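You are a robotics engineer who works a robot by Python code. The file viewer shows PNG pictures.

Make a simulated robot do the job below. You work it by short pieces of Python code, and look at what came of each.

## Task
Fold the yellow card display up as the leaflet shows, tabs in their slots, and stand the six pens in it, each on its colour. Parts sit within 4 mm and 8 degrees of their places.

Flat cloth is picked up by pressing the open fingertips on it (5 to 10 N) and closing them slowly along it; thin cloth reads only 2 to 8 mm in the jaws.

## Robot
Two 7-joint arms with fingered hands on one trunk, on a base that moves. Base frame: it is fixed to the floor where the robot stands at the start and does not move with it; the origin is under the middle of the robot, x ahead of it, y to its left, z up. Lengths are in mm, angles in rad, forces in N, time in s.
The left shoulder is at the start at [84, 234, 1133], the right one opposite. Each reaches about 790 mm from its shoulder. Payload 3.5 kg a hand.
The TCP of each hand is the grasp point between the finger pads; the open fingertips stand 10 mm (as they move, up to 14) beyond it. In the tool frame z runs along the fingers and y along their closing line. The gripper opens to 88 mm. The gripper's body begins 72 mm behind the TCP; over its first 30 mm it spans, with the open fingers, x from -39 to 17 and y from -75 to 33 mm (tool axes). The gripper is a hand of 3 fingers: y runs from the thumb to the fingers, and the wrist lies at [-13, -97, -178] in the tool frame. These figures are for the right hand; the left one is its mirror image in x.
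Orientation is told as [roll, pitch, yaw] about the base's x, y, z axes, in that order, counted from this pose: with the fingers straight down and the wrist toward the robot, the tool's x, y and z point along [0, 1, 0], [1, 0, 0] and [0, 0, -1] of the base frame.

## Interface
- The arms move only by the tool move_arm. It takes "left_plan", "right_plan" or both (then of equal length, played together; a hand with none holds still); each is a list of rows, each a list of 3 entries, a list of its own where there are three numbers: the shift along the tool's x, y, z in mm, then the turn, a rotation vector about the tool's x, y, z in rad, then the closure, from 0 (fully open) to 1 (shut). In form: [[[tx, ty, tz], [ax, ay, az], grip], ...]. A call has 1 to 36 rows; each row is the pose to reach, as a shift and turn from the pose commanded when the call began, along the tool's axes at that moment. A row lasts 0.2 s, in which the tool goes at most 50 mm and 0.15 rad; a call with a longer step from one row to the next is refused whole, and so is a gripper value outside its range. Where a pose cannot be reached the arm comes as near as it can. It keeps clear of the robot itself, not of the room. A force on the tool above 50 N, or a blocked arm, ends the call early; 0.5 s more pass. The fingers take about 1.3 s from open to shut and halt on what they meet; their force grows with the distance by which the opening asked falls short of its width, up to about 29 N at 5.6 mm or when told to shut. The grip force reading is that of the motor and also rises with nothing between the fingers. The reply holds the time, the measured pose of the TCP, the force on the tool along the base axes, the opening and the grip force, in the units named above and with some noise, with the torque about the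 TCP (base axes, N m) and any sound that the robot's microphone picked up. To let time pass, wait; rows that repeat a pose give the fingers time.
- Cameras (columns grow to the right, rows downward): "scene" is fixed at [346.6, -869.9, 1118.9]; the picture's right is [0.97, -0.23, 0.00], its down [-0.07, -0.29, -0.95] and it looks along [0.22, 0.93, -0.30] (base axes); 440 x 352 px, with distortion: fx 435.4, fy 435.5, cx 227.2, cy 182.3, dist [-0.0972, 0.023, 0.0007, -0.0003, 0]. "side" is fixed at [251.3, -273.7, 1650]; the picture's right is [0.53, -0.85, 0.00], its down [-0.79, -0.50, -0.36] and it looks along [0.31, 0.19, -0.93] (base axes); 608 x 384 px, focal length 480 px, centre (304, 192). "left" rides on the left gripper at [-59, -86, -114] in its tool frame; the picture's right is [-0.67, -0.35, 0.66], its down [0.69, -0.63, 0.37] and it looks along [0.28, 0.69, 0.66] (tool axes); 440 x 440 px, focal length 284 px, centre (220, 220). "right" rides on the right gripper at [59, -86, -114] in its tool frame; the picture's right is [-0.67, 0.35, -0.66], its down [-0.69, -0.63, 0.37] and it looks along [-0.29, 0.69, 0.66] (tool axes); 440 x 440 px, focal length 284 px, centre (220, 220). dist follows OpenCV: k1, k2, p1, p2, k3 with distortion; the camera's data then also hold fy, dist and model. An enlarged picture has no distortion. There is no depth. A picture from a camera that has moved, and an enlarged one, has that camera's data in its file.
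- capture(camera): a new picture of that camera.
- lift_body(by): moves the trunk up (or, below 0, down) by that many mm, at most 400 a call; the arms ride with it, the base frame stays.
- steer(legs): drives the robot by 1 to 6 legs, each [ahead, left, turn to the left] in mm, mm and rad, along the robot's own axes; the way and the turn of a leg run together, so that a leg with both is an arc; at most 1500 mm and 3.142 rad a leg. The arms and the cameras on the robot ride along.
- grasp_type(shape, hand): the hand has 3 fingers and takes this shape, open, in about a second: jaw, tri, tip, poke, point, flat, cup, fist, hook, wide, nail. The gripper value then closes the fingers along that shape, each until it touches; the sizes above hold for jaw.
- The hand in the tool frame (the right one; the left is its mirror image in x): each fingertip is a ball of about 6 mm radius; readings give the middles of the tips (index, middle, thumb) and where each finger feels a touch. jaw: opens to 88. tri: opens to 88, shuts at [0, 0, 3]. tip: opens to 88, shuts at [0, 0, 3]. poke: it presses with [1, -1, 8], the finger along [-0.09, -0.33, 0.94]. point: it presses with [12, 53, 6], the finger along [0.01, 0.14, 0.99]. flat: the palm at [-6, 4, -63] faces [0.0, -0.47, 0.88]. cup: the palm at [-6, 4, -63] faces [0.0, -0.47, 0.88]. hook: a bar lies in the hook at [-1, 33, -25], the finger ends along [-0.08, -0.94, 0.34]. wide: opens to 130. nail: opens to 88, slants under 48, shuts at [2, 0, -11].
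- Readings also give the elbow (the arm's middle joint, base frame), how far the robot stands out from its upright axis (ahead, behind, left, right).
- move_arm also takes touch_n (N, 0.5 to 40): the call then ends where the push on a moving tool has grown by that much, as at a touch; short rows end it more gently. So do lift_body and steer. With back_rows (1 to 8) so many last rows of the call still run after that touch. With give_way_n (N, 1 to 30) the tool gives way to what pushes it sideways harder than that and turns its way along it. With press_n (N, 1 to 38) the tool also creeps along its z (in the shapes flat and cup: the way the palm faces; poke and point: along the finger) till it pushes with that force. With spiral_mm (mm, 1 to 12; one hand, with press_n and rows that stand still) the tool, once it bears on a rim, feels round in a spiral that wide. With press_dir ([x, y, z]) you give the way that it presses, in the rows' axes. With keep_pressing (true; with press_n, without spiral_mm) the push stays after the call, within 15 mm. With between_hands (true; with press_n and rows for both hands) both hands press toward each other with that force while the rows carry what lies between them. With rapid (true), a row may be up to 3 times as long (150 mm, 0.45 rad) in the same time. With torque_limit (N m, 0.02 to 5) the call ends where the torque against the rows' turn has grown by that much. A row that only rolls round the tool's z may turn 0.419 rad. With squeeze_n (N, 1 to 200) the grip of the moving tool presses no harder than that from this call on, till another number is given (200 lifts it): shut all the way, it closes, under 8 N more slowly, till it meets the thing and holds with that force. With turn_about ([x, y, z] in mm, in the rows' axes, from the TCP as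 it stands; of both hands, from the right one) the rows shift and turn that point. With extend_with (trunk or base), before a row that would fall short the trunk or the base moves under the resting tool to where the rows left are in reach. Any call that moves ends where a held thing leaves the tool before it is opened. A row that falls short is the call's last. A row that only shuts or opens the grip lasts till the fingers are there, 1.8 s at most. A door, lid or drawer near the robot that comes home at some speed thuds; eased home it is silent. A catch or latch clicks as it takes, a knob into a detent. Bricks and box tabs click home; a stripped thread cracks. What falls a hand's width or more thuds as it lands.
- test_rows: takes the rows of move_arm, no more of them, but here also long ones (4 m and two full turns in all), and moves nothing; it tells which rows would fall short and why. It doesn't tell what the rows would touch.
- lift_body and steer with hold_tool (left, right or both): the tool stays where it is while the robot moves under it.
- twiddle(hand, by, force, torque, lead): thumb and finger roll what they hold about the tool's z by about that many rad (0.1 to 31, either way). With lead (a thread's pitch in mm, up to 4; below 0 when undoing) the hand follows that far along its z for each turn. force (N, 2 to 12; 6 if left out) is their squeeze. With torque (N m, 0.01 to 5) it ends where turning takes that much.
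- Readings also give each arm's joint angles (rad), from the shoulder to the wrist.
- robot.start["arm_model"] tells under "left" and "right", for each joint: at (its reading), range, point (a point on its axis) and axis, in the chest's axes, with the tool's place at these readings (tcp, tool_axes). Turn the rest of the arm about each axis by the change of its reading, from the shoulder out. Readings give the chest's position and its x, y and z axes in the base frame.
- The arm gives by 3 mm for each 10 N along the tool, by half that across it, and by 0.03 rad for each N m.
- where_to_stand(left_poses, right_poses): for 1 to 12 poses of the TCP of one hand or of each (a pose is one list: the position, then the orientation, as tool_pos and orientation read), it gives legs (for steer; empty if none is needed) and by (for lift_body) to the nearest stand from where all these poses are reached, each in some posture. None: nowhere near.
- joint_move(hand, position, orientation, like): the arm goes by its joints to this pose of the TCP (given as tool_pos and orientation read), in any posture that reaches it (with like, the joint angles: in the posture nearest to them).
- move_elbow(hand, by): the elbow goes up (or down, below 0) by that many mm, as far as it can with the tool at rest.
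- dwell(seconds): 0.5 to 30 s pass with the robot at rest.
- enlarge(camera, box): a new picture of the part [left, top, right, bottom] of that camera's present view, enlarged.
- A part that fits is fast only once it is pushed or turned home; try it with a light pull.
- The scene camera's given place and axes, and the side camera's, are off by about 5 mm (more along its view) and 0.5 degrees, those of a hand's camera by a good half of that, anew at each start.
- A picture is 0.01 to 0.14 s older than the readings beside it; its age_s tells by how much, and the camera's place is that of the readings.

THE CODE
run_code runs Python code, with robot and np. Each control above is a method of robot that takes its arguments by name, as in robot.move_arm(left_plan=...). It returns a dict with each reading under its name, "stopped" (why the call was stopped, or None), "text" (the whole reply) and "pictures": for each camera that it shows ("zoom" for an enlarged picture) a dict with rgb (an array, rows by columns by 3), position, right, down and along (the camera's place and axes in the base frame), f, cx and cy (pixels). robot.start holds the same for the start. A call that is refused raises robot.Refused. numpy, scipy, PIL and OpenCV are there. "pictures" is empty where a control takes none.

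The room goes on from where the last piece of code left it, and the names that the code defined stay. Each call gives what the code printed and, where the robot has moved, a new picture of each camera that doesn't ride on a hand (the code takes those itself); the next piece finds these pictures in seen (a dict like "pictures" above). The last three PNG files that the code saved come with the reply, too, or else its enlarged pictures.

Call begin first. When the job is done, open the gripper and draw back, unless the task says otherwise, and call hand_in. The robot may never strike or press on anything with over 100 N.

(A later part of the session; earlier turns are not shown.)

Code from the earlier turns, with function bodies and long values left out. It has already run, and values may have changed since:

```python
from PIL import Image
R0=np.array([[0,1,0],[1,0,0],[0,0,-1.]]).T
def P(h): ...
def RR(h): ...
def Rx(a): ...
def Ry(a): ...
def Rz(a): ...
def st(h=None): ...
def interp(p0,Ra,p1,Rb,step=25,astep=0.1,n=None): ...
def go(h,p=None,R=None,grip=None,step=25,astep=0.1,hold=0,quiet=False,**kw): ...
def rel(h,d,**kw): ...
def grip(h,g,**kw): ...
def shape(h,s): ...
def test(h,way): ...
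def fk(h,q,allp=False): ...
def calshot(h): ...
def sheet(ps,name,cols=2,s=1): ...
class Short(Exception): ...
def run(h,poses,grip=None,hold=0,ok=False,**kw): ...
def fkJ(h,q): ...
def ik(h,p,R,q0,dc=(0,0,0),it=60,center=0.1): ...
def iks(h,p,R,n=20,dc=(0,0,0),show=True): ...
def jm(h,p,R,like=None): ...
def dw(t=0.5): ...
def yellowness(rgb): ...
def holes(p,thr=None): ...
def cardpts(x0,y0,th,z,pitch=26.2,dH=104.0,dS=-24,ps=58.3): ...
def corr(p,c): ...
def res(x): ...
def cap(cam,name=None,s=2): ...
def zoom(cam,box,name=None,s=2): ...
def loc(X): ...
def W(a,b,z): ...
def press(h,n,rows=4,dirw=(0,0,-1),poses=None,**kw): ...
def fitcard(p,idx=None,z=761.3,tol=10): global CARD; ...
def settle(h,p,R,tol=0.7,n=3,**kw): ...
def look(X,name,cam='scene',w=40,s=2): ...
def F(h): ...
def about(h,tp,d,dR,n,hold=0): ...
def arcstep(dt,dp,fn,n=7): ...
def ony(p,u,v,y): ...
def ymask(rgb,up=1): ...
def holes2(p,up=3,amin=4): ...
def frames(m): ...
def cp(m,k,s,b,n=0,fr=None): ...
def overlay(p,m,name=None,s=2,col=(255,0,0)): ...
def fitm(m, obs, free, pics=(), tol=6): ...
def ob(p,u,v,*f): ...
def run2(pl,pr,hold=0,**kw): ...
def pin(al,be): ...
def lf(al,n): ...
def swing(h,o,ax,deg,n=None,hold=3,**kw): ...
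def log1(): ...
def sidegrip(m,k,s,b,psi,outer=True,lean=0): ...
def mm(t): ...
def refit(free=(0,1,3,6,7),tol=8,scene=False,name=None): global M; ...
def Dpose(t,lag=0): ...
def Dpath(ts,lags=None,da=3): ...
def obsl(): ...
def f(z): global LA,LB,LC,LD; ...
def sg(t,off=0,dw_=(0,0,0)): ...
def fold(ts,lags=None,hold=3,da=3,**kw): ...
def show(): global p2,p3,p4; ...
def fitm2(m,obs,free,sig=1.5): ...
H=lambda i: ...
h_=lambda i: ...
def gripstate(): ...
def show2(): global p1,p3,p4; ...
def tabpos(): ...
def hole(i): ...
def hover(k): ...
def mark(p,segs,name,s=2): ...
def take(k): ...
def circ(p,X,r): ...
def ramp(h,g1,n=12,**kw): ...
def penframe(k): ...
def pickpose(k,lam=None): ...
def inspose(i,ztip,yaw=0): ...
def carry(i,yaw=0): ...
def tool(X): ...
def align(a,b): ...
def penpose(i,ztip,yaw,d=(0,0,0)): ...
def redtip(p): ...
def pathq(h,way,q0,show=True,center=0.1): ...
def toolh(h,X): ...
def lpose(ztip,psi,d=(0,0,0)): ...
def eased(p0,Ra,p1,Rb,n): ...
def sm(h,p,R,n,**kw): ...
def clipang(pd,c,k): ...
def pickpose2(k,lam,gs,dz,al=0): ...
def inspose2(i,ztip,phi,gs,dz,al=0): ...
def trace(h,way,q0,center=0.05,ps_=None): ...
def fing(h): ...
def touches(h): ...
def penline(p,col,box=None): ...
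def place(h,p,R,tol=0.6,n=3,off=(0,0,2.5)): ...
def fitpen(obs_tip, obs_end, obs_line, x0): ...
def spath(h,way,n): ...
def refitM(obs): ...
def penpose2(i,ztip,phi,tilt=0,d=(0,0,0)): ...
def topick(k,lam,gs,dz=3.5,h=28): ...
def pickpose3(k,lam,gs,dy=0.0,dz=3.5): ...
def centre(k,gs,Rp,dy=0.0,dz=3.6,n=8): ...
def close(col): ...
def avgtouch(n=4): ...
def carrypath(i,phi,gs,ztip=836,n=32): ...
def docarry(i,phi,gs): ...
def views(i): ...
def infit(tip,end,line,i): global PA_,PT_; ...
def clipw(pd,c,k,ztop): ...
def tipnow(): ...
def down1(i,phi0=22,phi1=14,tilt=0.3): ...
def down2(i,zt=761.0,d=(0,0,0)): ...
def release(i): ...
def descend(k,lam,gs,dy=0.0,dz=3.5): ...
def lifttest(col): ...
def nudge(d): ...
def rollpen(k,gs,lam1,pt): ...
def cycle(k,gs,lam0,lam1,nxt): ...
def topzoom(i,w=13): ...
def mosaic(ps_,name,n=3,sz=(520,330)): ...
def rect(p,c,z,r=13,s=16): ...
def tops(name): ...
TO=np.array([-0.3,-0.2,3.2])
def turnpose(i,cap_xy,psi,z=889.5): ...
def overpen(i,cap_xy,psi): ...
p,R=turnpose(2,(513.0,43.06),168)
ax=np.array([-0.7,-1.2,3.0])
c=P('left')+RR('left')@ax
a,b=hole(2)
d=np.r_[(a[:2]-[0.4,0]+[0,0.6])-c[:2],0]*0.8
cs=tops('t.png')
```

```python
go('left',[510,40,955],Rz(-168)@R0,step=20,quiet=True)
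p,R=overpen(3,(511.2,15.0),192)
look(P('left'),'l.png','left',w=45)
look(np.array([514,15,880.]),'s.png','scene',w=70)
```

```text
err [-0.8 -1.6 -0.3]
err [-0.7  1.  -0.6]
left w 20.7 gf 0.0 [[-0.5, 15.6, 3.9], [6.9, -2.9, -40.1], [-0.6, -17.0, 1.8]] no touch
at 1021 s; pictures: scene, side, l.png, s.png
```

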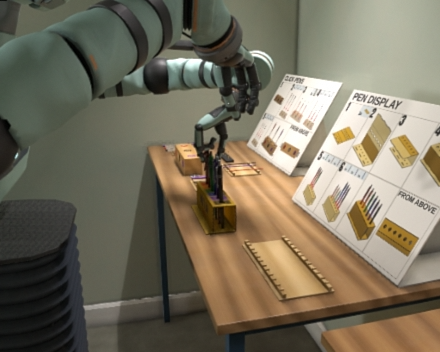

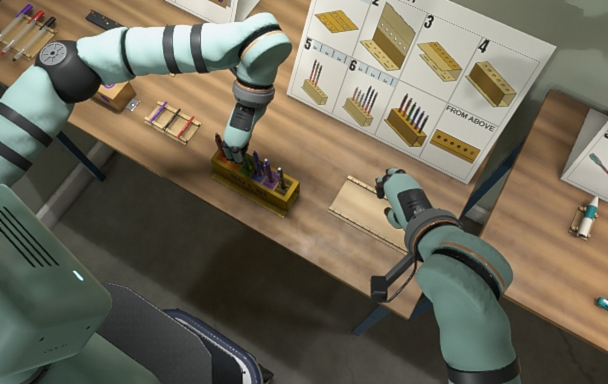

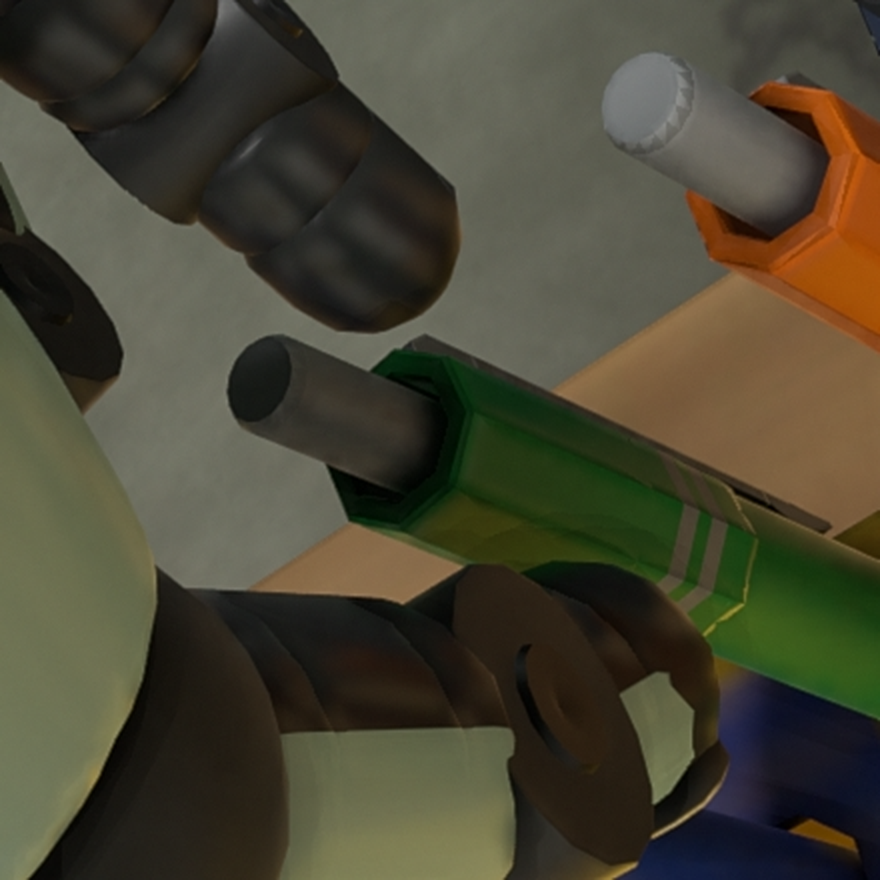

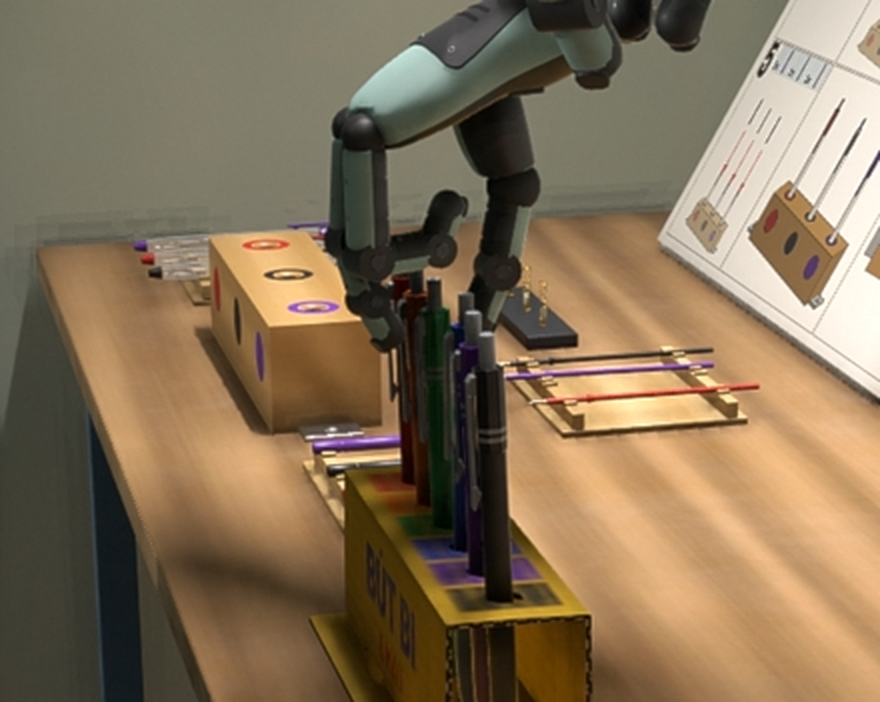

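```python
ramp('left',0.86,4,squeeze_n=2.5); fing('left')
ramp('left',0.93,6); dw(0.5); fing('left'); st('left'); print('err',(P('left')-p).round(1))
look(P('left'),'l.png','left',w=40)
```

```text
left [510.4  15.6 892.1] rpy [   0.1    0.2 -168.1] F [0.03, 0.0, -0.08] w 14.1 gf 2.1
   ! ['left_touch: [[0.0, 4.3, 2.7], -, [-0.3, -6.4, 2.6]]']
left w 14.1 gf 2.1 [[-1.1, 10.6, 2.9], [7.1, -2.5, -40.8], [-1.2, -12.4, 1.7]] touch: [[0.0, 4.3, 2.7], -, [-0.3, -6.4, 2.6]]
left [510.4  15.6 892.1] rpy [   0.1    0.2 -168.1] F [-0.16, 0.08, -0.16] w 13.2 gf 2.2
   ! ['left_touch: [[0.2, 6.0, 3.5], -, [-0.7, -5.8, 2.0]]']
left w 13.2 gf 2.5 [[-1.1, 10.6, 2.9], [6.8, -3.0, -44.6], [0.6, -11.9, 1.5]] touch: [[-0.1, 6.0, 3.6], -, [0.3, -6.2, 1.7]]
left [510.4  15.6 892.1] rpy [   0.1    0.2 -168.1] F [-0.23, 0.46, 0.34] w 13.2 gf 2.5
   ! ['left_touch: [[-0.1, 6.0, 3.6], -, [0.3, -6.2, 1.7]]']
err [-0.7  1.  -0.6]
at 1025 s; pictures: scene, side, l.png
```

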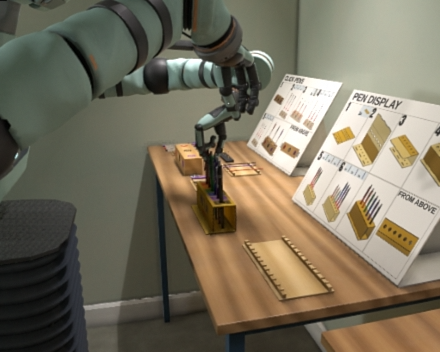

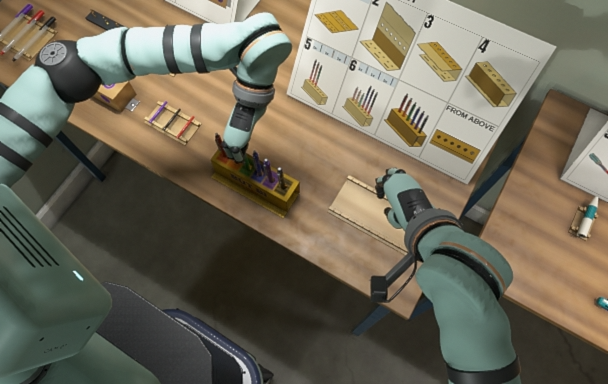

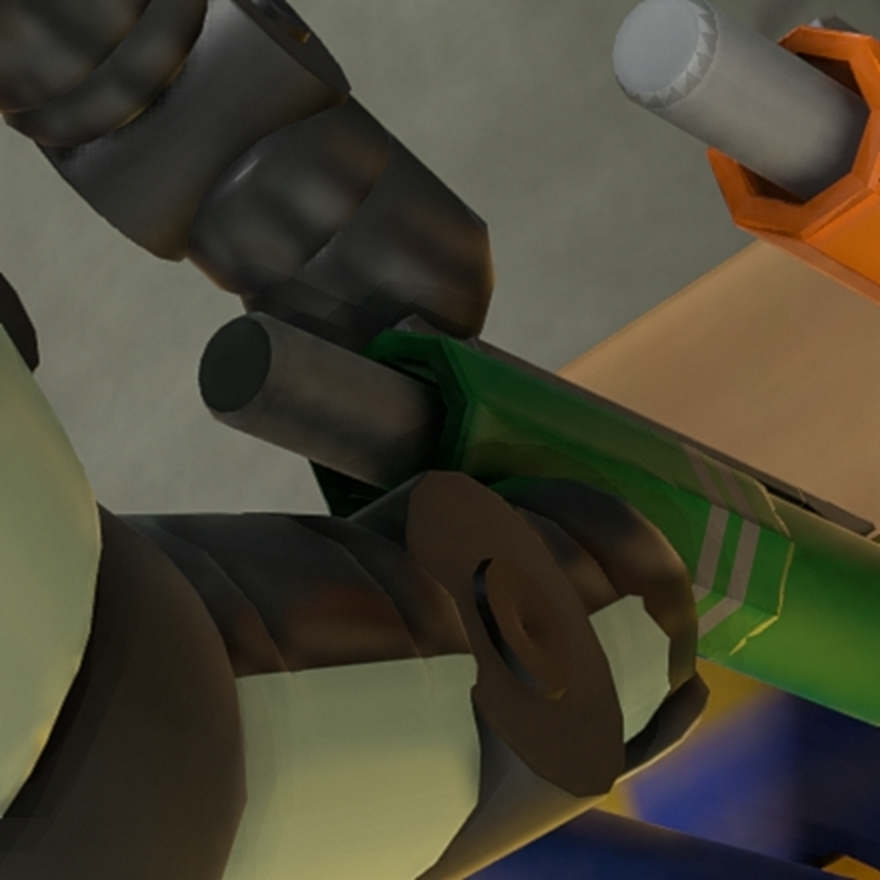

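```python
ax=np.array([0.0,-1.5,3.0])
c=P('left')+RR('left')@ax; a,b=hole(3); print('axis now',c.round(1),'hole',a.round(1))
d=np.r_[(a[:2]-[0.4,0]+[0,0.6])-c[:2],0]*0.6; print(d)
run('left',about('left',ax,d,Rz(-10),6,hold=1)); dw(0.5); fing('left'); st('left')
print('axis',(P('left')+RR('left')@ax).round(1))
look(P('left'),'l.png','left',w=40)
ramp('left',0.76,6); dw(0.5); fing('left')
look(P('left'),'l2.png','left',w=40)
```

```text
axis now [511.9  15.9 889.1] hole [515.3  13.6 817.2]
[ 1.81 -1.    0.  ]
left w 13.2 gf 2.4 [[-1.1, 10.6, 2.9], [6.8, -3.0, -44.6], [0.6, -11.9, 1.5]] touch: [[-0.1, 5.4, 2.6], -, [0.3, -6.0, 2.2]]
left [513.9  14.3 894.6] rpy [   0.2   -0.2 -177.8] F [0.01, -0.27, -0.16] w 13.2 gf 2.4
   ! ['left_touch: [[-0.1, 5.4, 2.6], -, [0.3, -6.0, 2.2]]']
axis [515.4  14.3 891.6]
left [513.8  14.4 894.6] rpy [   0.2   -0.2 -177.8] F [0.03, 0.04, -0.11] w 22.9 gf 0.1
left w 23.0 gf 0.0 [[0.3, 17.0, 2.8], [6.7, -3.1, -40.1], [-0.2, -16.9, 2.4]] no touch
at 1030 s; pictures: scene, side, l.png, l2.png
```

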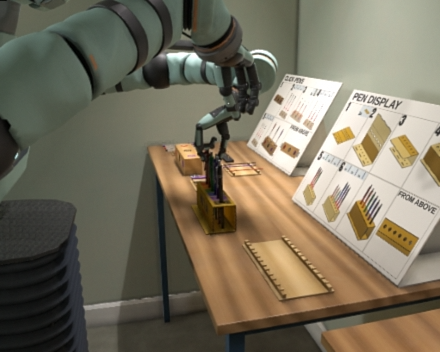

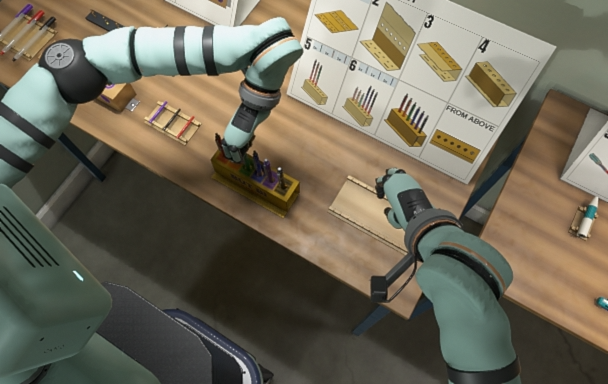

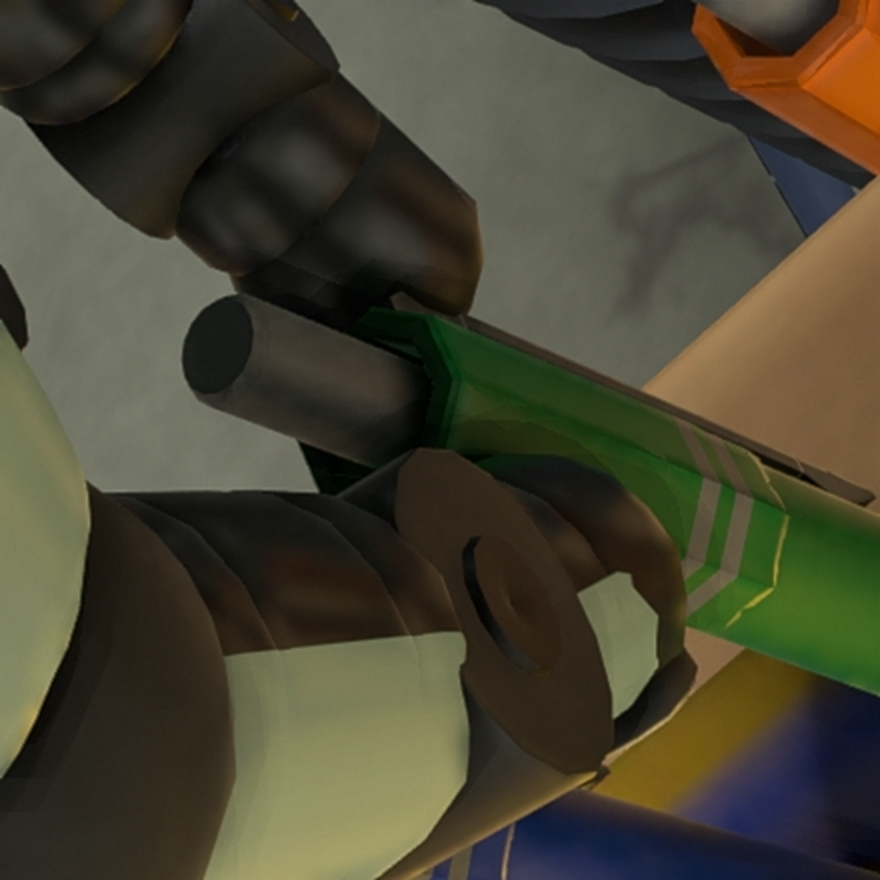

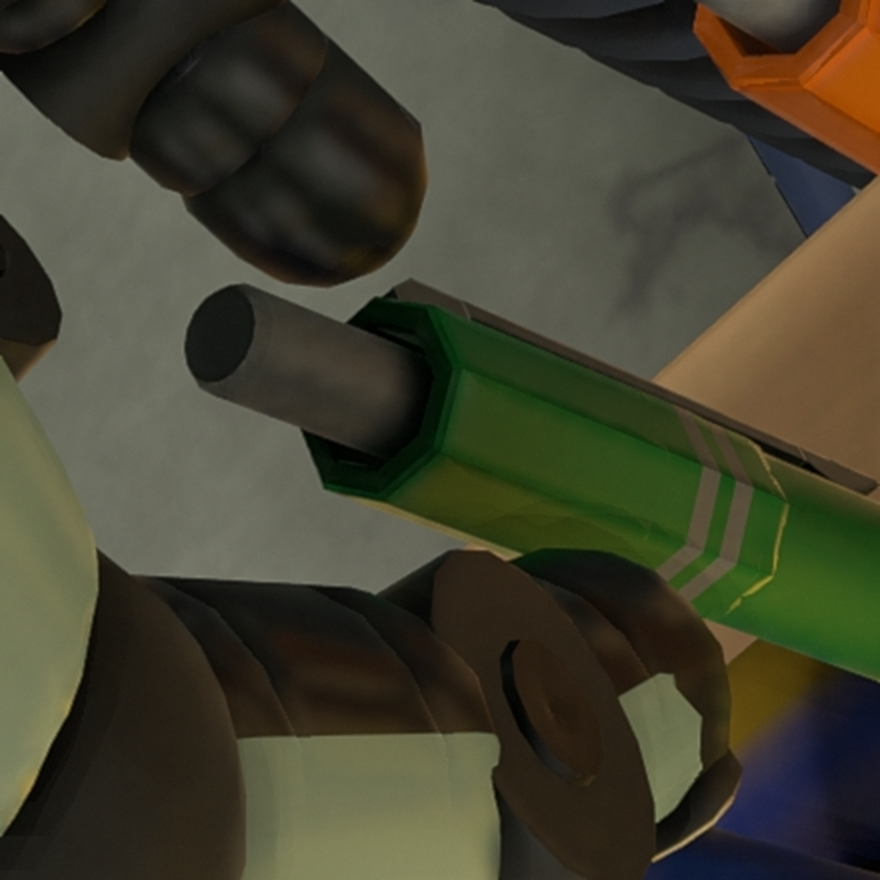

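```python
a,b=hole(3)
p=look(b+[0,0,8],'s.png','scene',w=25)
look(np.array([514,15,880.]),'s2.png','scene',w=45)
```

```text
at 1030 s; pictures: s.png, s2.png
```

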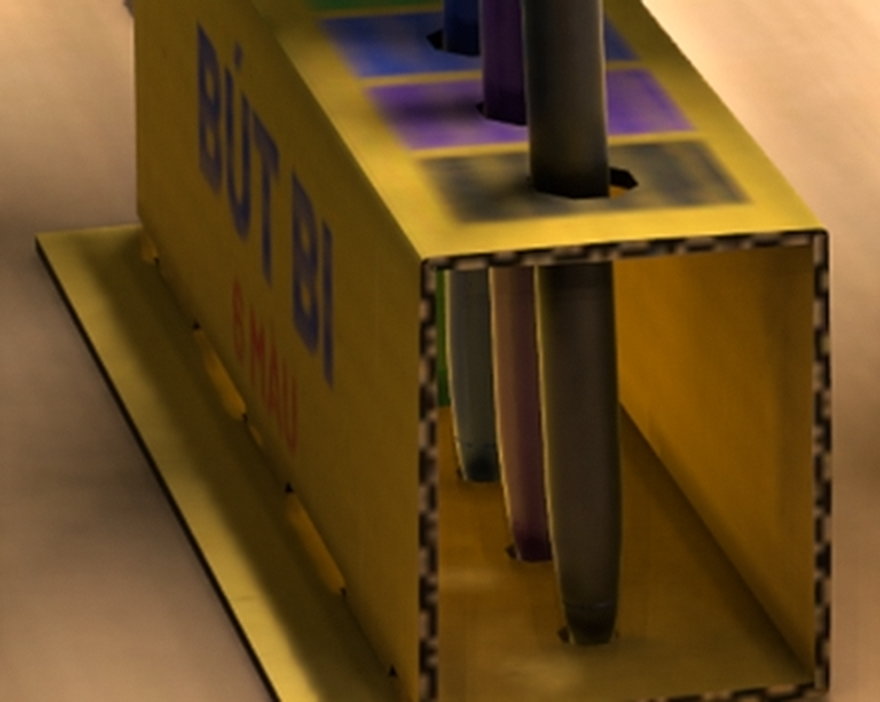

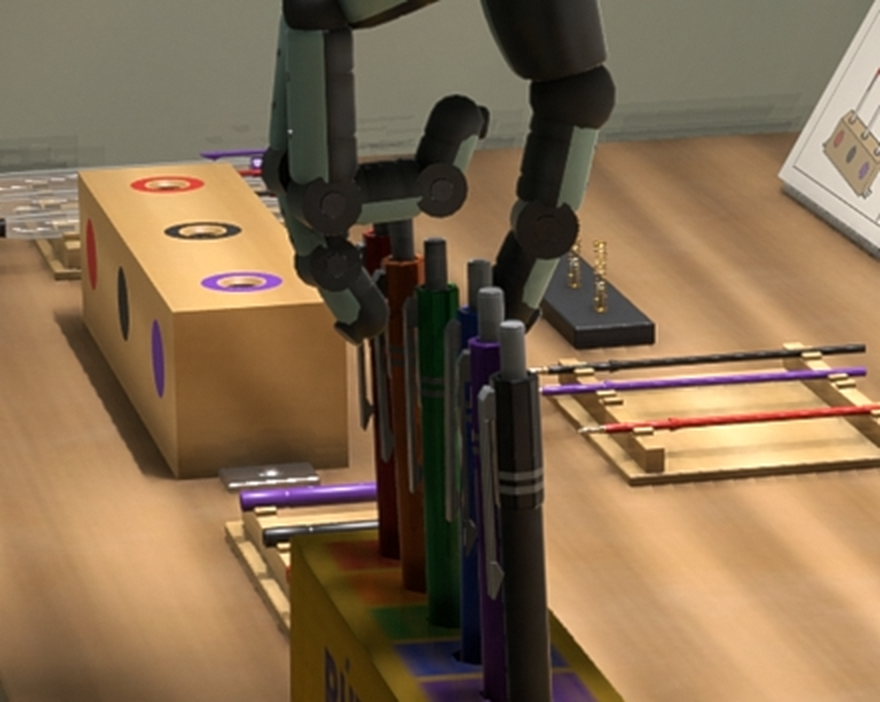

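```python
rel('left',[0,0,45],step=10); dw(0.5)
look(np.array([514,15,880.]),'s2.png','scene',w=45)
go('left',[512,110,965],Rz(-160)@R0,step=20,quiet=True); dw(0.5)
cs=tops('t.png'); print(np.round(cs,1))
```

```text
left [512.1  13.8 936.7] rpy [   0.2   -0.1 -177.8] F [0.1, -0.3, 0.0] w 23.0 gf 0.0
[[510.6  66.6]
 [511.5  40.6]
 [512.3  14.6]
 [513.1 -11.3]
 [514.  -37.3]
 [514.8 -63.3]]
at 1034 s; pictures: scene, side, s2.png, t.png
```

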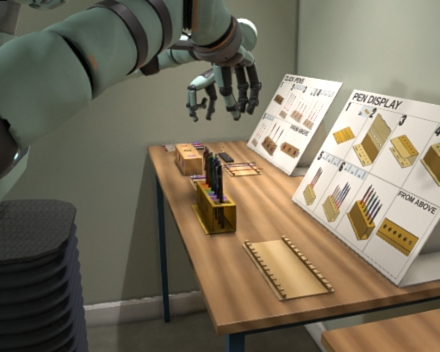

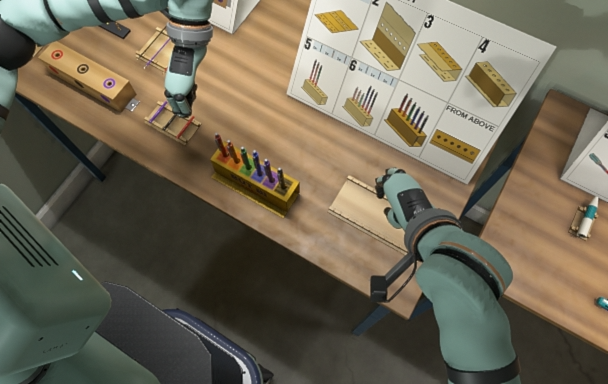

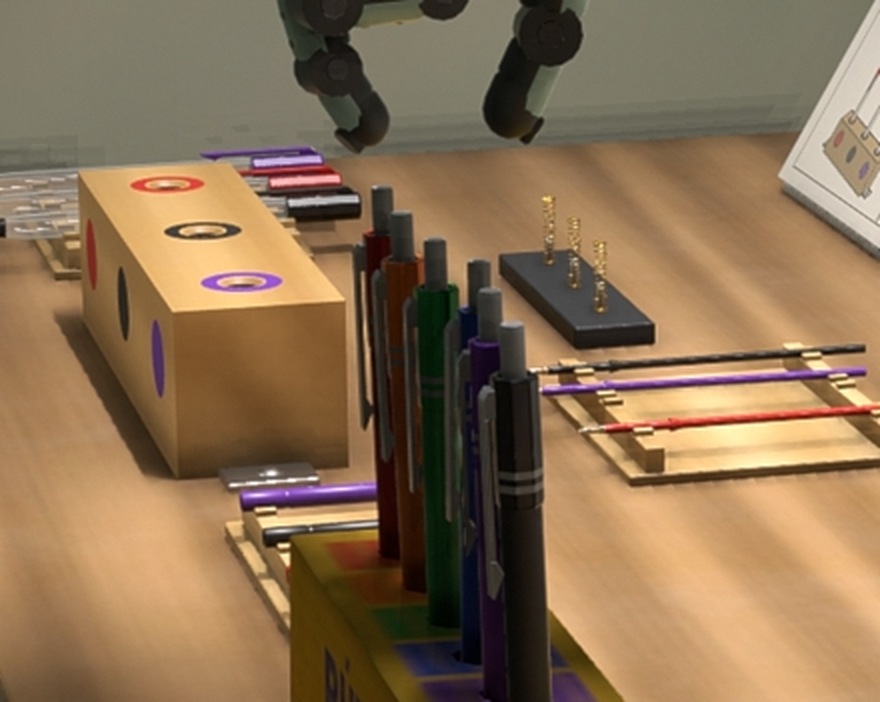

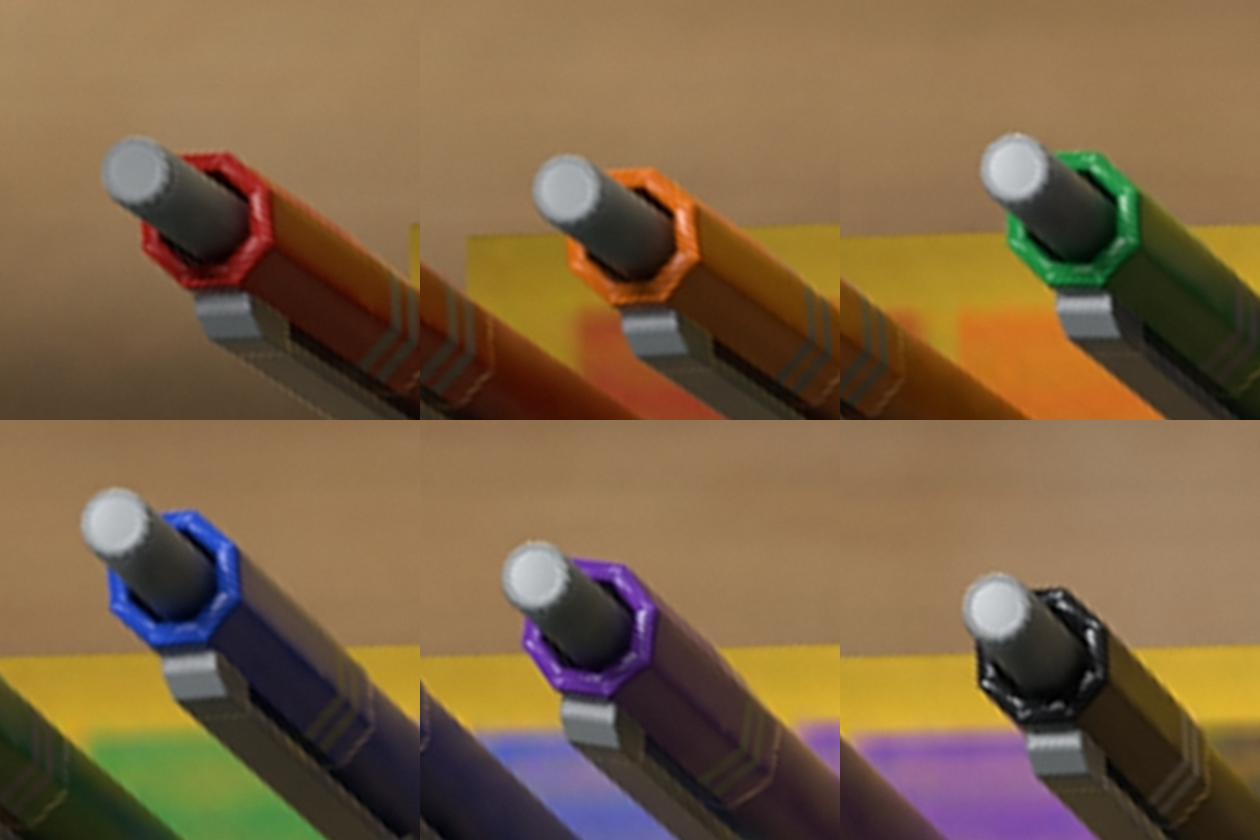

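```python
go('left',[512,20,955],Rz(-180)@R0,step=20,quiet=True)
p,R=overpen(5,(514.2,-34.5),171.5)
look(P('left'),'l.png','left',w=40)
look(np.array([514,-35,880.]),'s.png','scene',w=50)
```

```text
err [ 0.1 -0.7 -0.3]
err [-0.8  1.  -1.6]
left w 23.0 gf 0.0 [[0.3, 17.0, 2.8], [6.7, -3.1, -40.1], [-0.2, -16.9, 2.4]] no touch
at 1042 s; pictures: scene, side, l.png, s.png
```

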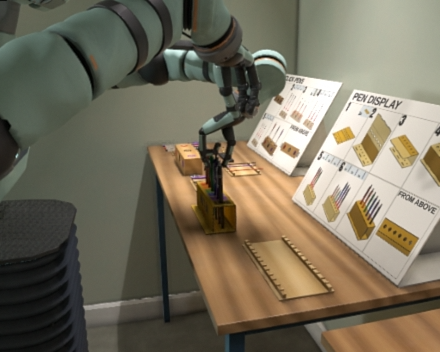

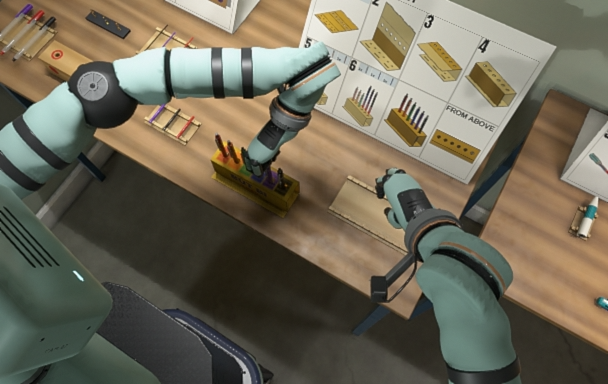

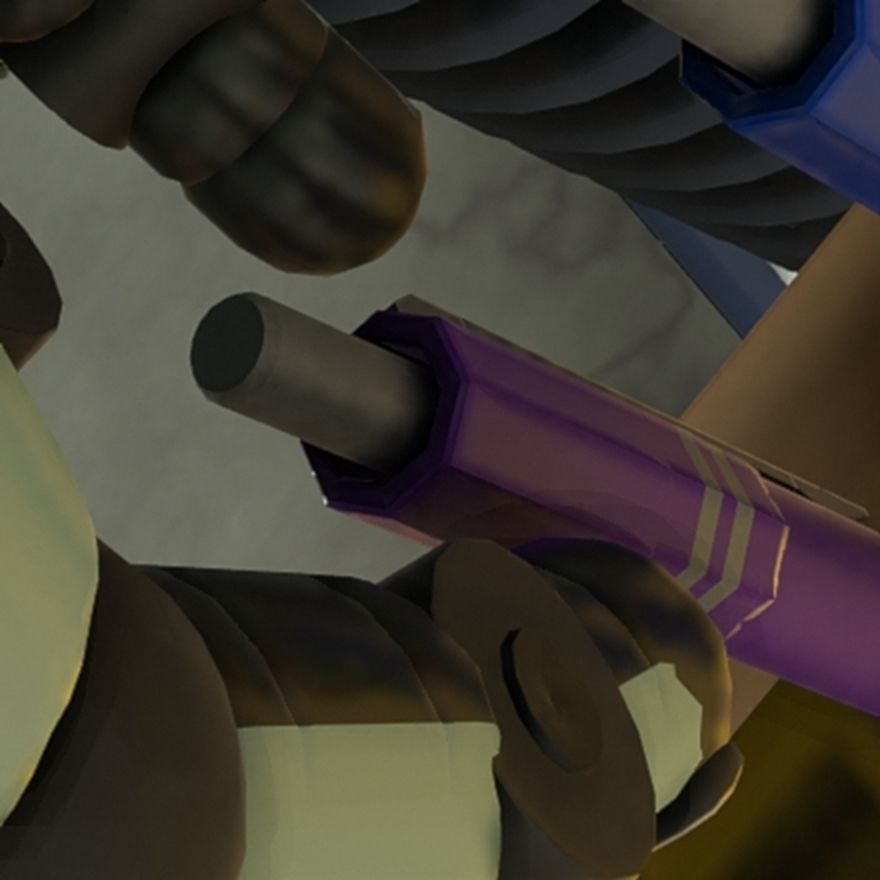

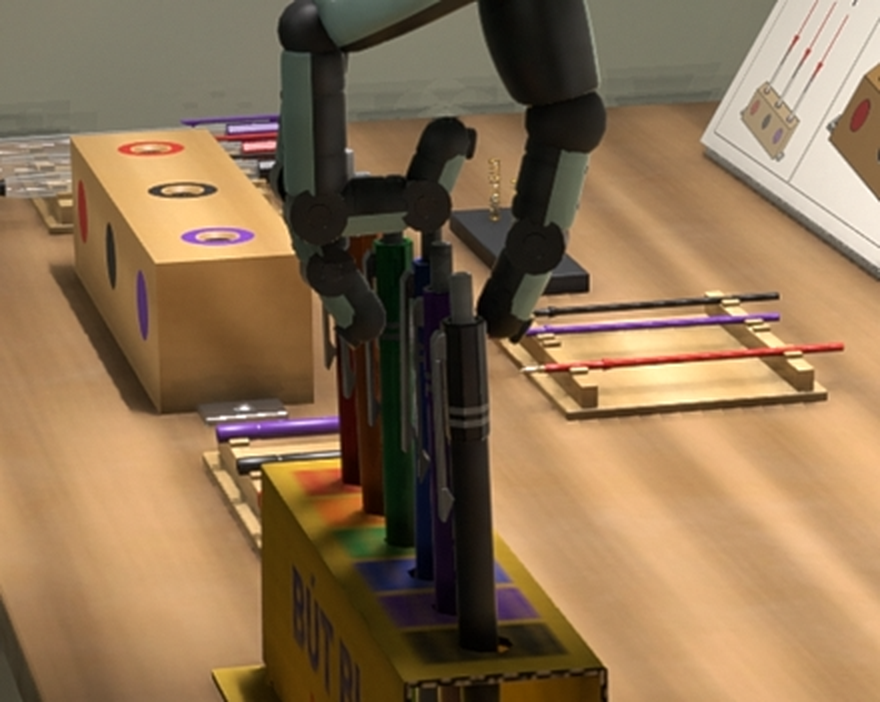

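```python
ramp('left',0.86,4,squeeze_n=2.5); fing('left')
ramp('left',0.93,6); dw(0.5); fing('left'); st('left'); print('err',(P('left')-p).round(1))
look(P('left'),'l.png','left',w=40)
```

```text
left [512.9 -33.9 891.1] rpy [ -0.1   0.1 171.5] F [0.05, -0.15, -0.23] w 14.9 gf 0.1
left w 14.9 gf 0.1 [[-0.6, 12.2, 2.4], [6.8, -2.7, -38.5], [-0.1, -13.7, 2.0]] no touch
left [512.9 -34.  891.1] rpy [ -0.1   0.1 171.5] F [-0.02, 0.06, 0.03] w 13.8 gf 2.5
   ! ['left_touch: [[0.0, 6.7, 2.8], -, [0.8, -5.4, 3.0]]']
left w 13.8 gf 2.9 [[0.4, 10.8, 3.1], [7.7, -2.9, -44.3], [0.5, -11.2, 2.4]] touch: [[-0.2, 6.1, 2.9], -, [0.6, -5.9, 1.9]]
left [512.9 -33.9 891.1] rpy [ -0.1   0.1 171.5] F [0.3, 0.21, 0.16] w 13.8 gf 2.9
   ! ['left_touch: [[-0.2, 6.1, 2.9], -, [0.6, -5.9, 1.9]]']
err [-0.8  1.  -1.6]
at 1045 s; pictures: scene, side, l.png
```

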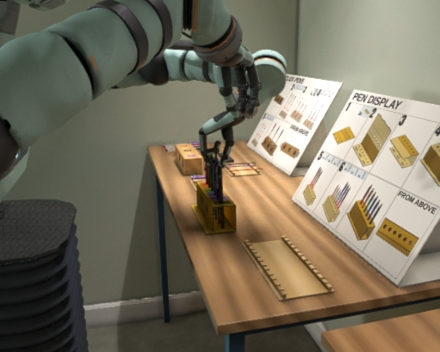

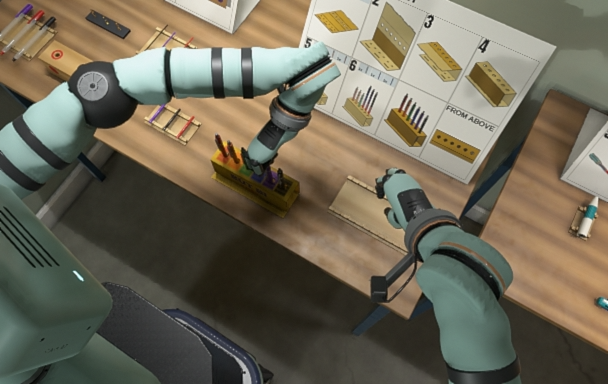

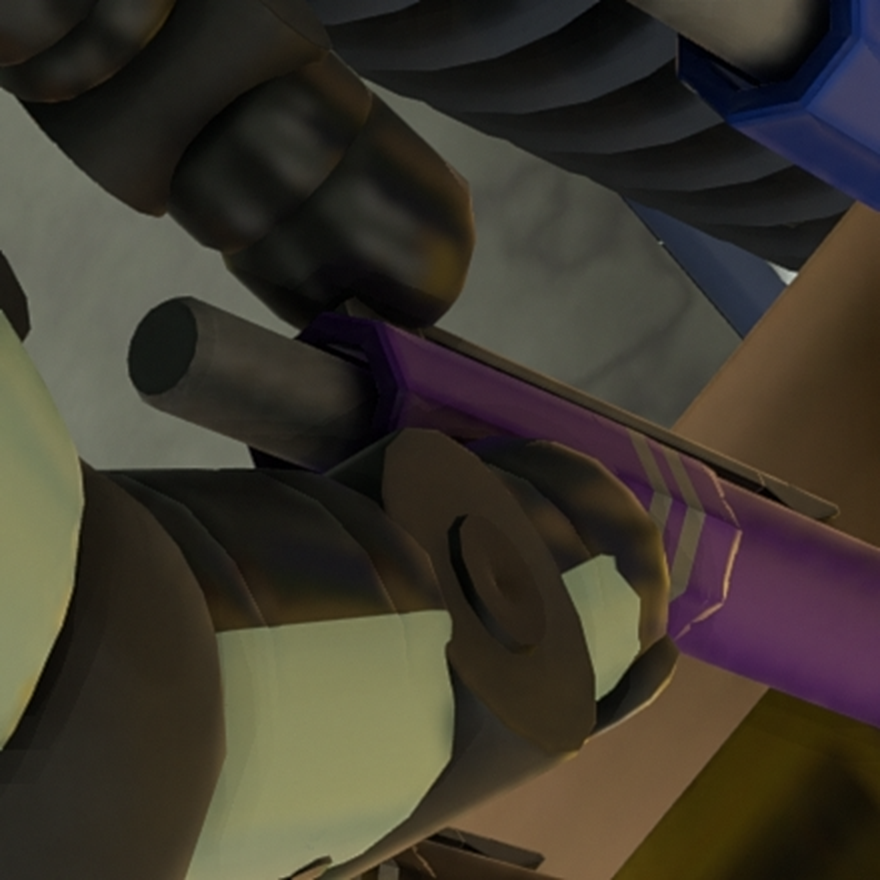

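```python
a,b=hole(5)
p1=look(b+[0,0,8],'s.png','scene',w=25)
p2=look(np.array([514,-35,880.]),'s2.png','scene',w=50)
p3=look(np.array([514,-35,890.]),'s3.png','side',w=25)
```

```text
at 1045 s; pictures: s.png, s2.png, s3.png
```

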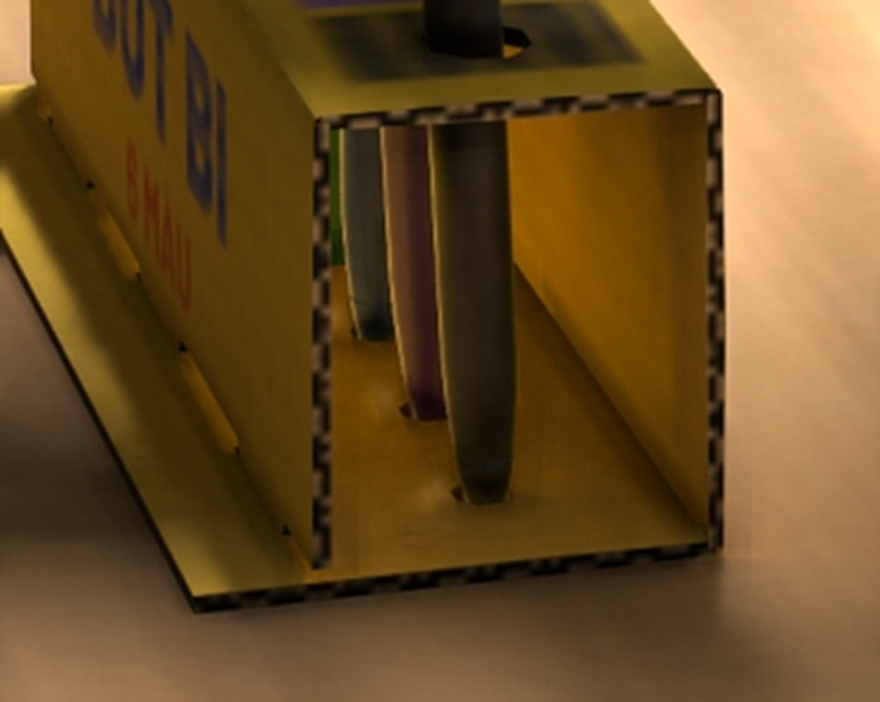

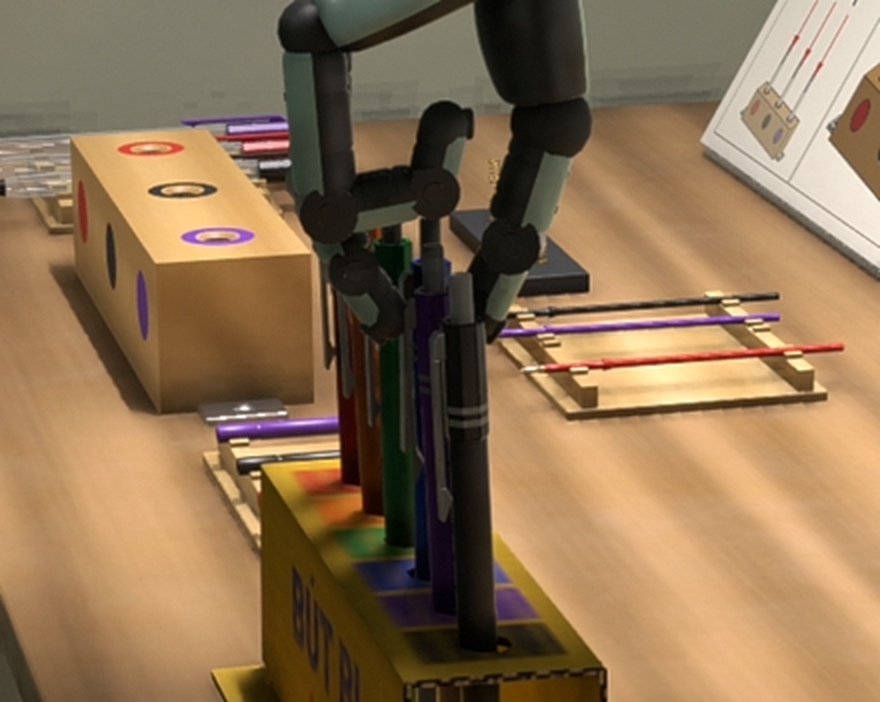

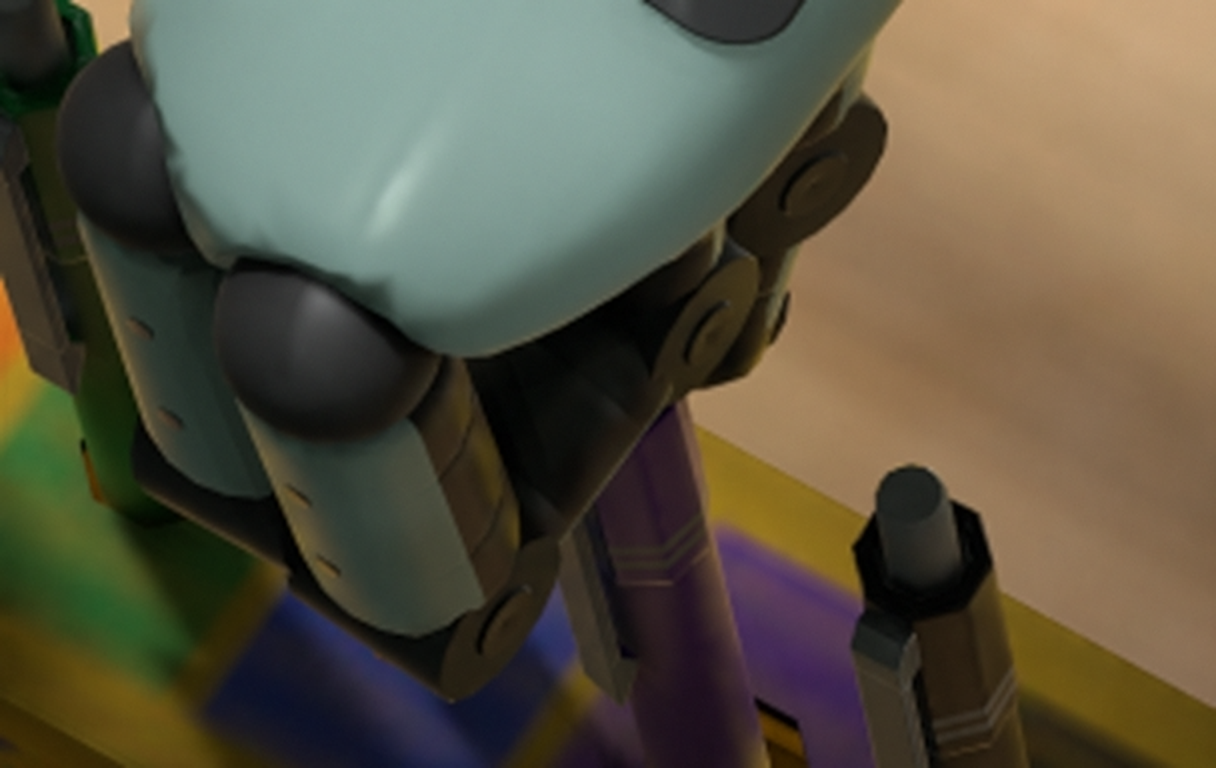

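```python
pl=look(P('left')+[0,0,5],None,'left',w=25)
im=np.ascontiguousarray(rect(pl,np.array([514,-36.]),896.0,12,35))
im=(255*(im/255.)**0.55).astype(np.uint8)
Image.fromarray(im).save('r.png')
```

```text
at 1045 s; pictures: r.png
```

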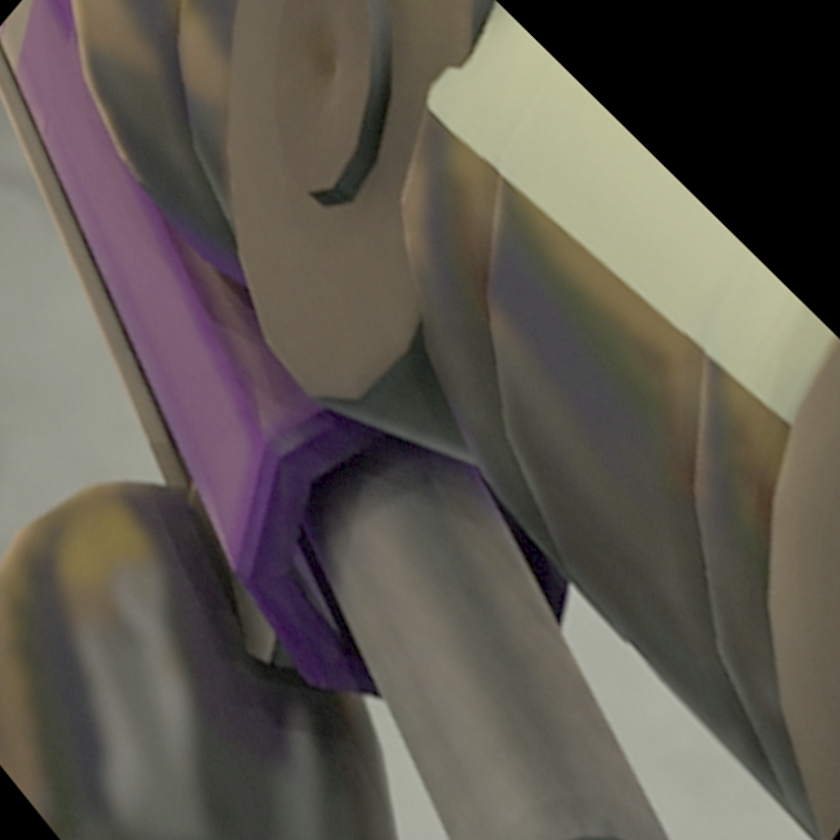

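```python
ax=np.array([1.2,-1.0,3.0])
c=P('left')+RR('left')@ax; a,b=hole(5); print('axis now',c.round(1),'hole',a.round(1))
d=np.r_[(a[:2]-[0.4,0]+[0,0.6])-c[:2],0]*0.7+[0,0,-0.4]; print(d)
run('left',about('left',ax,d,Rz(13),7,hold=1)); dw(0.5); fing('left'); st('left')
print('axis',(P('left')+RR('left')@ax).round(1))
pl=look(P('left')+[0,0,5],None,'left',w=25)
im=np.ascontiguousarray(rect(pl,np.array([514,-36.]),896.0,12,35))
im=(255*(im/255.)**0.55).astype(np.uint8)
Image.fromarray(im).save('r.png')
p1=look(b+[0,0,8],'s.png','scene',w=25)
```

```text
axis now [513.7 -35.2 888.1] hole [517.  -38.3 817.2]
[ 1.99 -1.75 -0.4 ]
left w 13.8 gf 2.4 [[0.4, 10.8, 3.1], [7.7, -2.9, -44.3], [0.5, -11.2, 2.4]] touch: [[-0.1, 6.0, 3.2], -, [1.7, -4.8, 2.2]]
left [512.9 -35.4 891.3] rpy [  -0.2   -0.3 -175.8] F [-0.27, -0.15, 0.08] w 13.8 gf 2.4
   ! ['left_touch: [[-0.1, 6.0, 3.2], -, [1.7, -4.8, 2.2]]']
axis [514.  -36.5 888.3]
at 1048 s; pictures: scene, side, r.png, s.png
```

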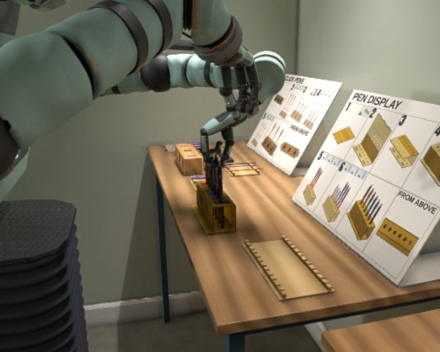

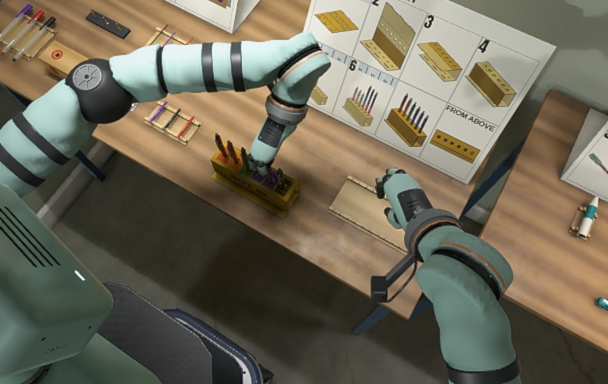

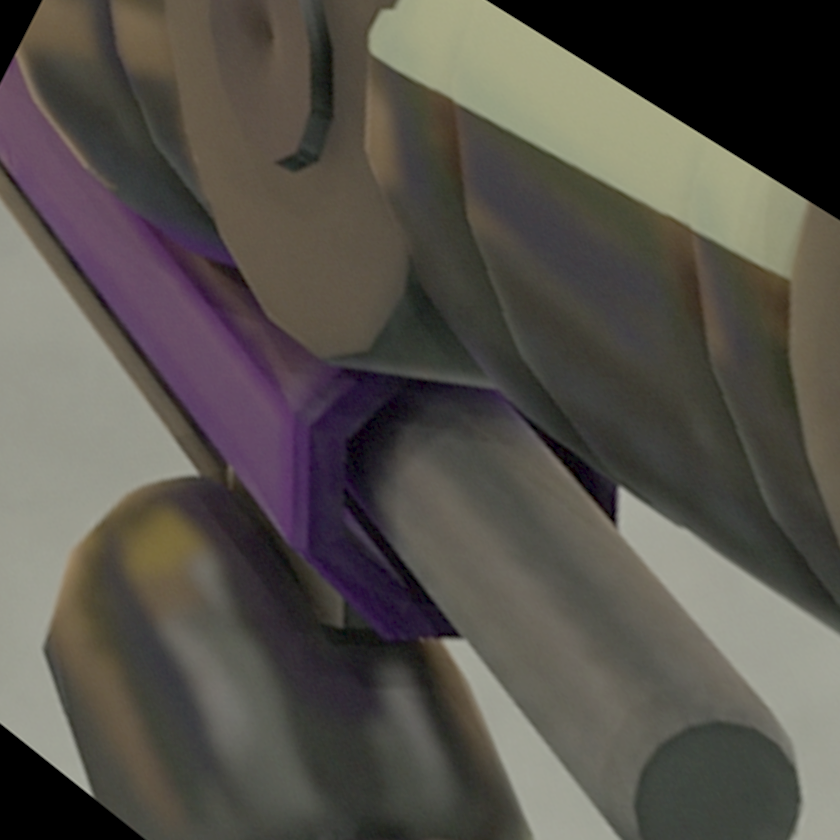

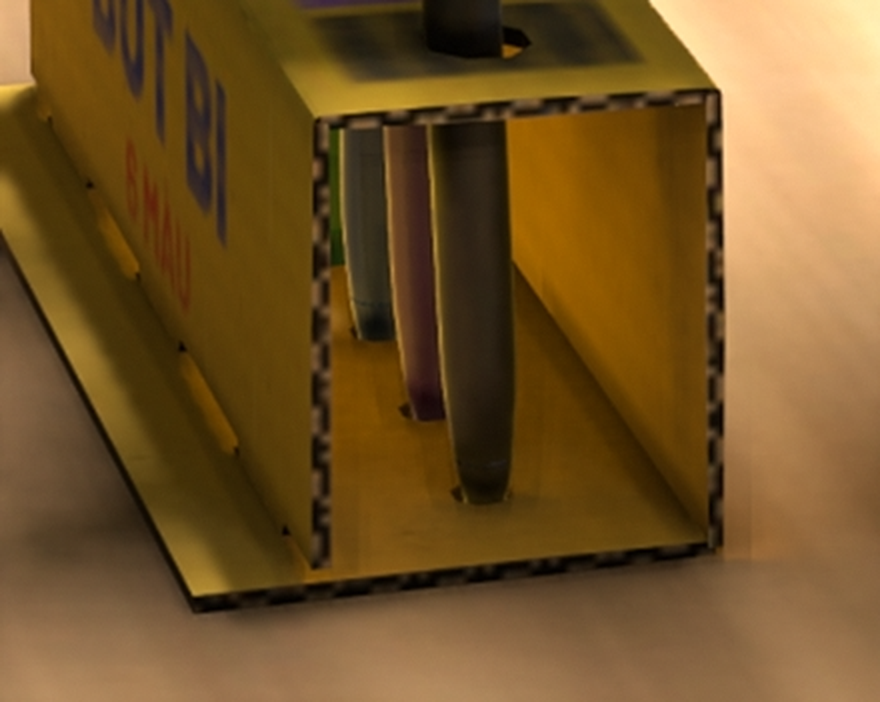

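```python
ramp('left',0.76,6); dw(0.5); fing('left')
rel('left',[0,0,50],step=10); dw(0.5)
go('left',[512,110,965],Rz(-150)@R0,step=20,quiet=True)
go('left',[490,190,960],Rz(-90)@Ry(-15)@R0,step=25,quiet=True); dw(0.5)
cs=tops('t.png'); print(np.round(cs,1))
look(hole(1)[1]+[0,-10,15],'l.png','left',w=45)
look(np.array([514,0,835.]),'s2.png','scene',w=60)
```

```text
left [513.  -35.4 891.3] rpy [  -0.2   -0.3 -175.8] F [0.18, -0.11, -0.09] w 19.6 gf 0.1
left w 19.8 gf 0.0 [[0.0, 15.5, 3.9], [6.7, -3.6, -40.1], [1.0, -17.3, 1.8]] no touch
left [514.8 -35.7 940.9] rpy [  -0.1   -0.3 -175.8] F [-0.1, 0.6, -0.3] w 19.8 gf 0.0
[[510.6  66.6]
 [511.5  40.6]
 [512.3  14.6]
 [513.1 -11.3]
 [514.  -37.3]
 [514.8 -63.3]]
at 1058 s; pictures: scene, side, t.png, l.png, s2.png
```

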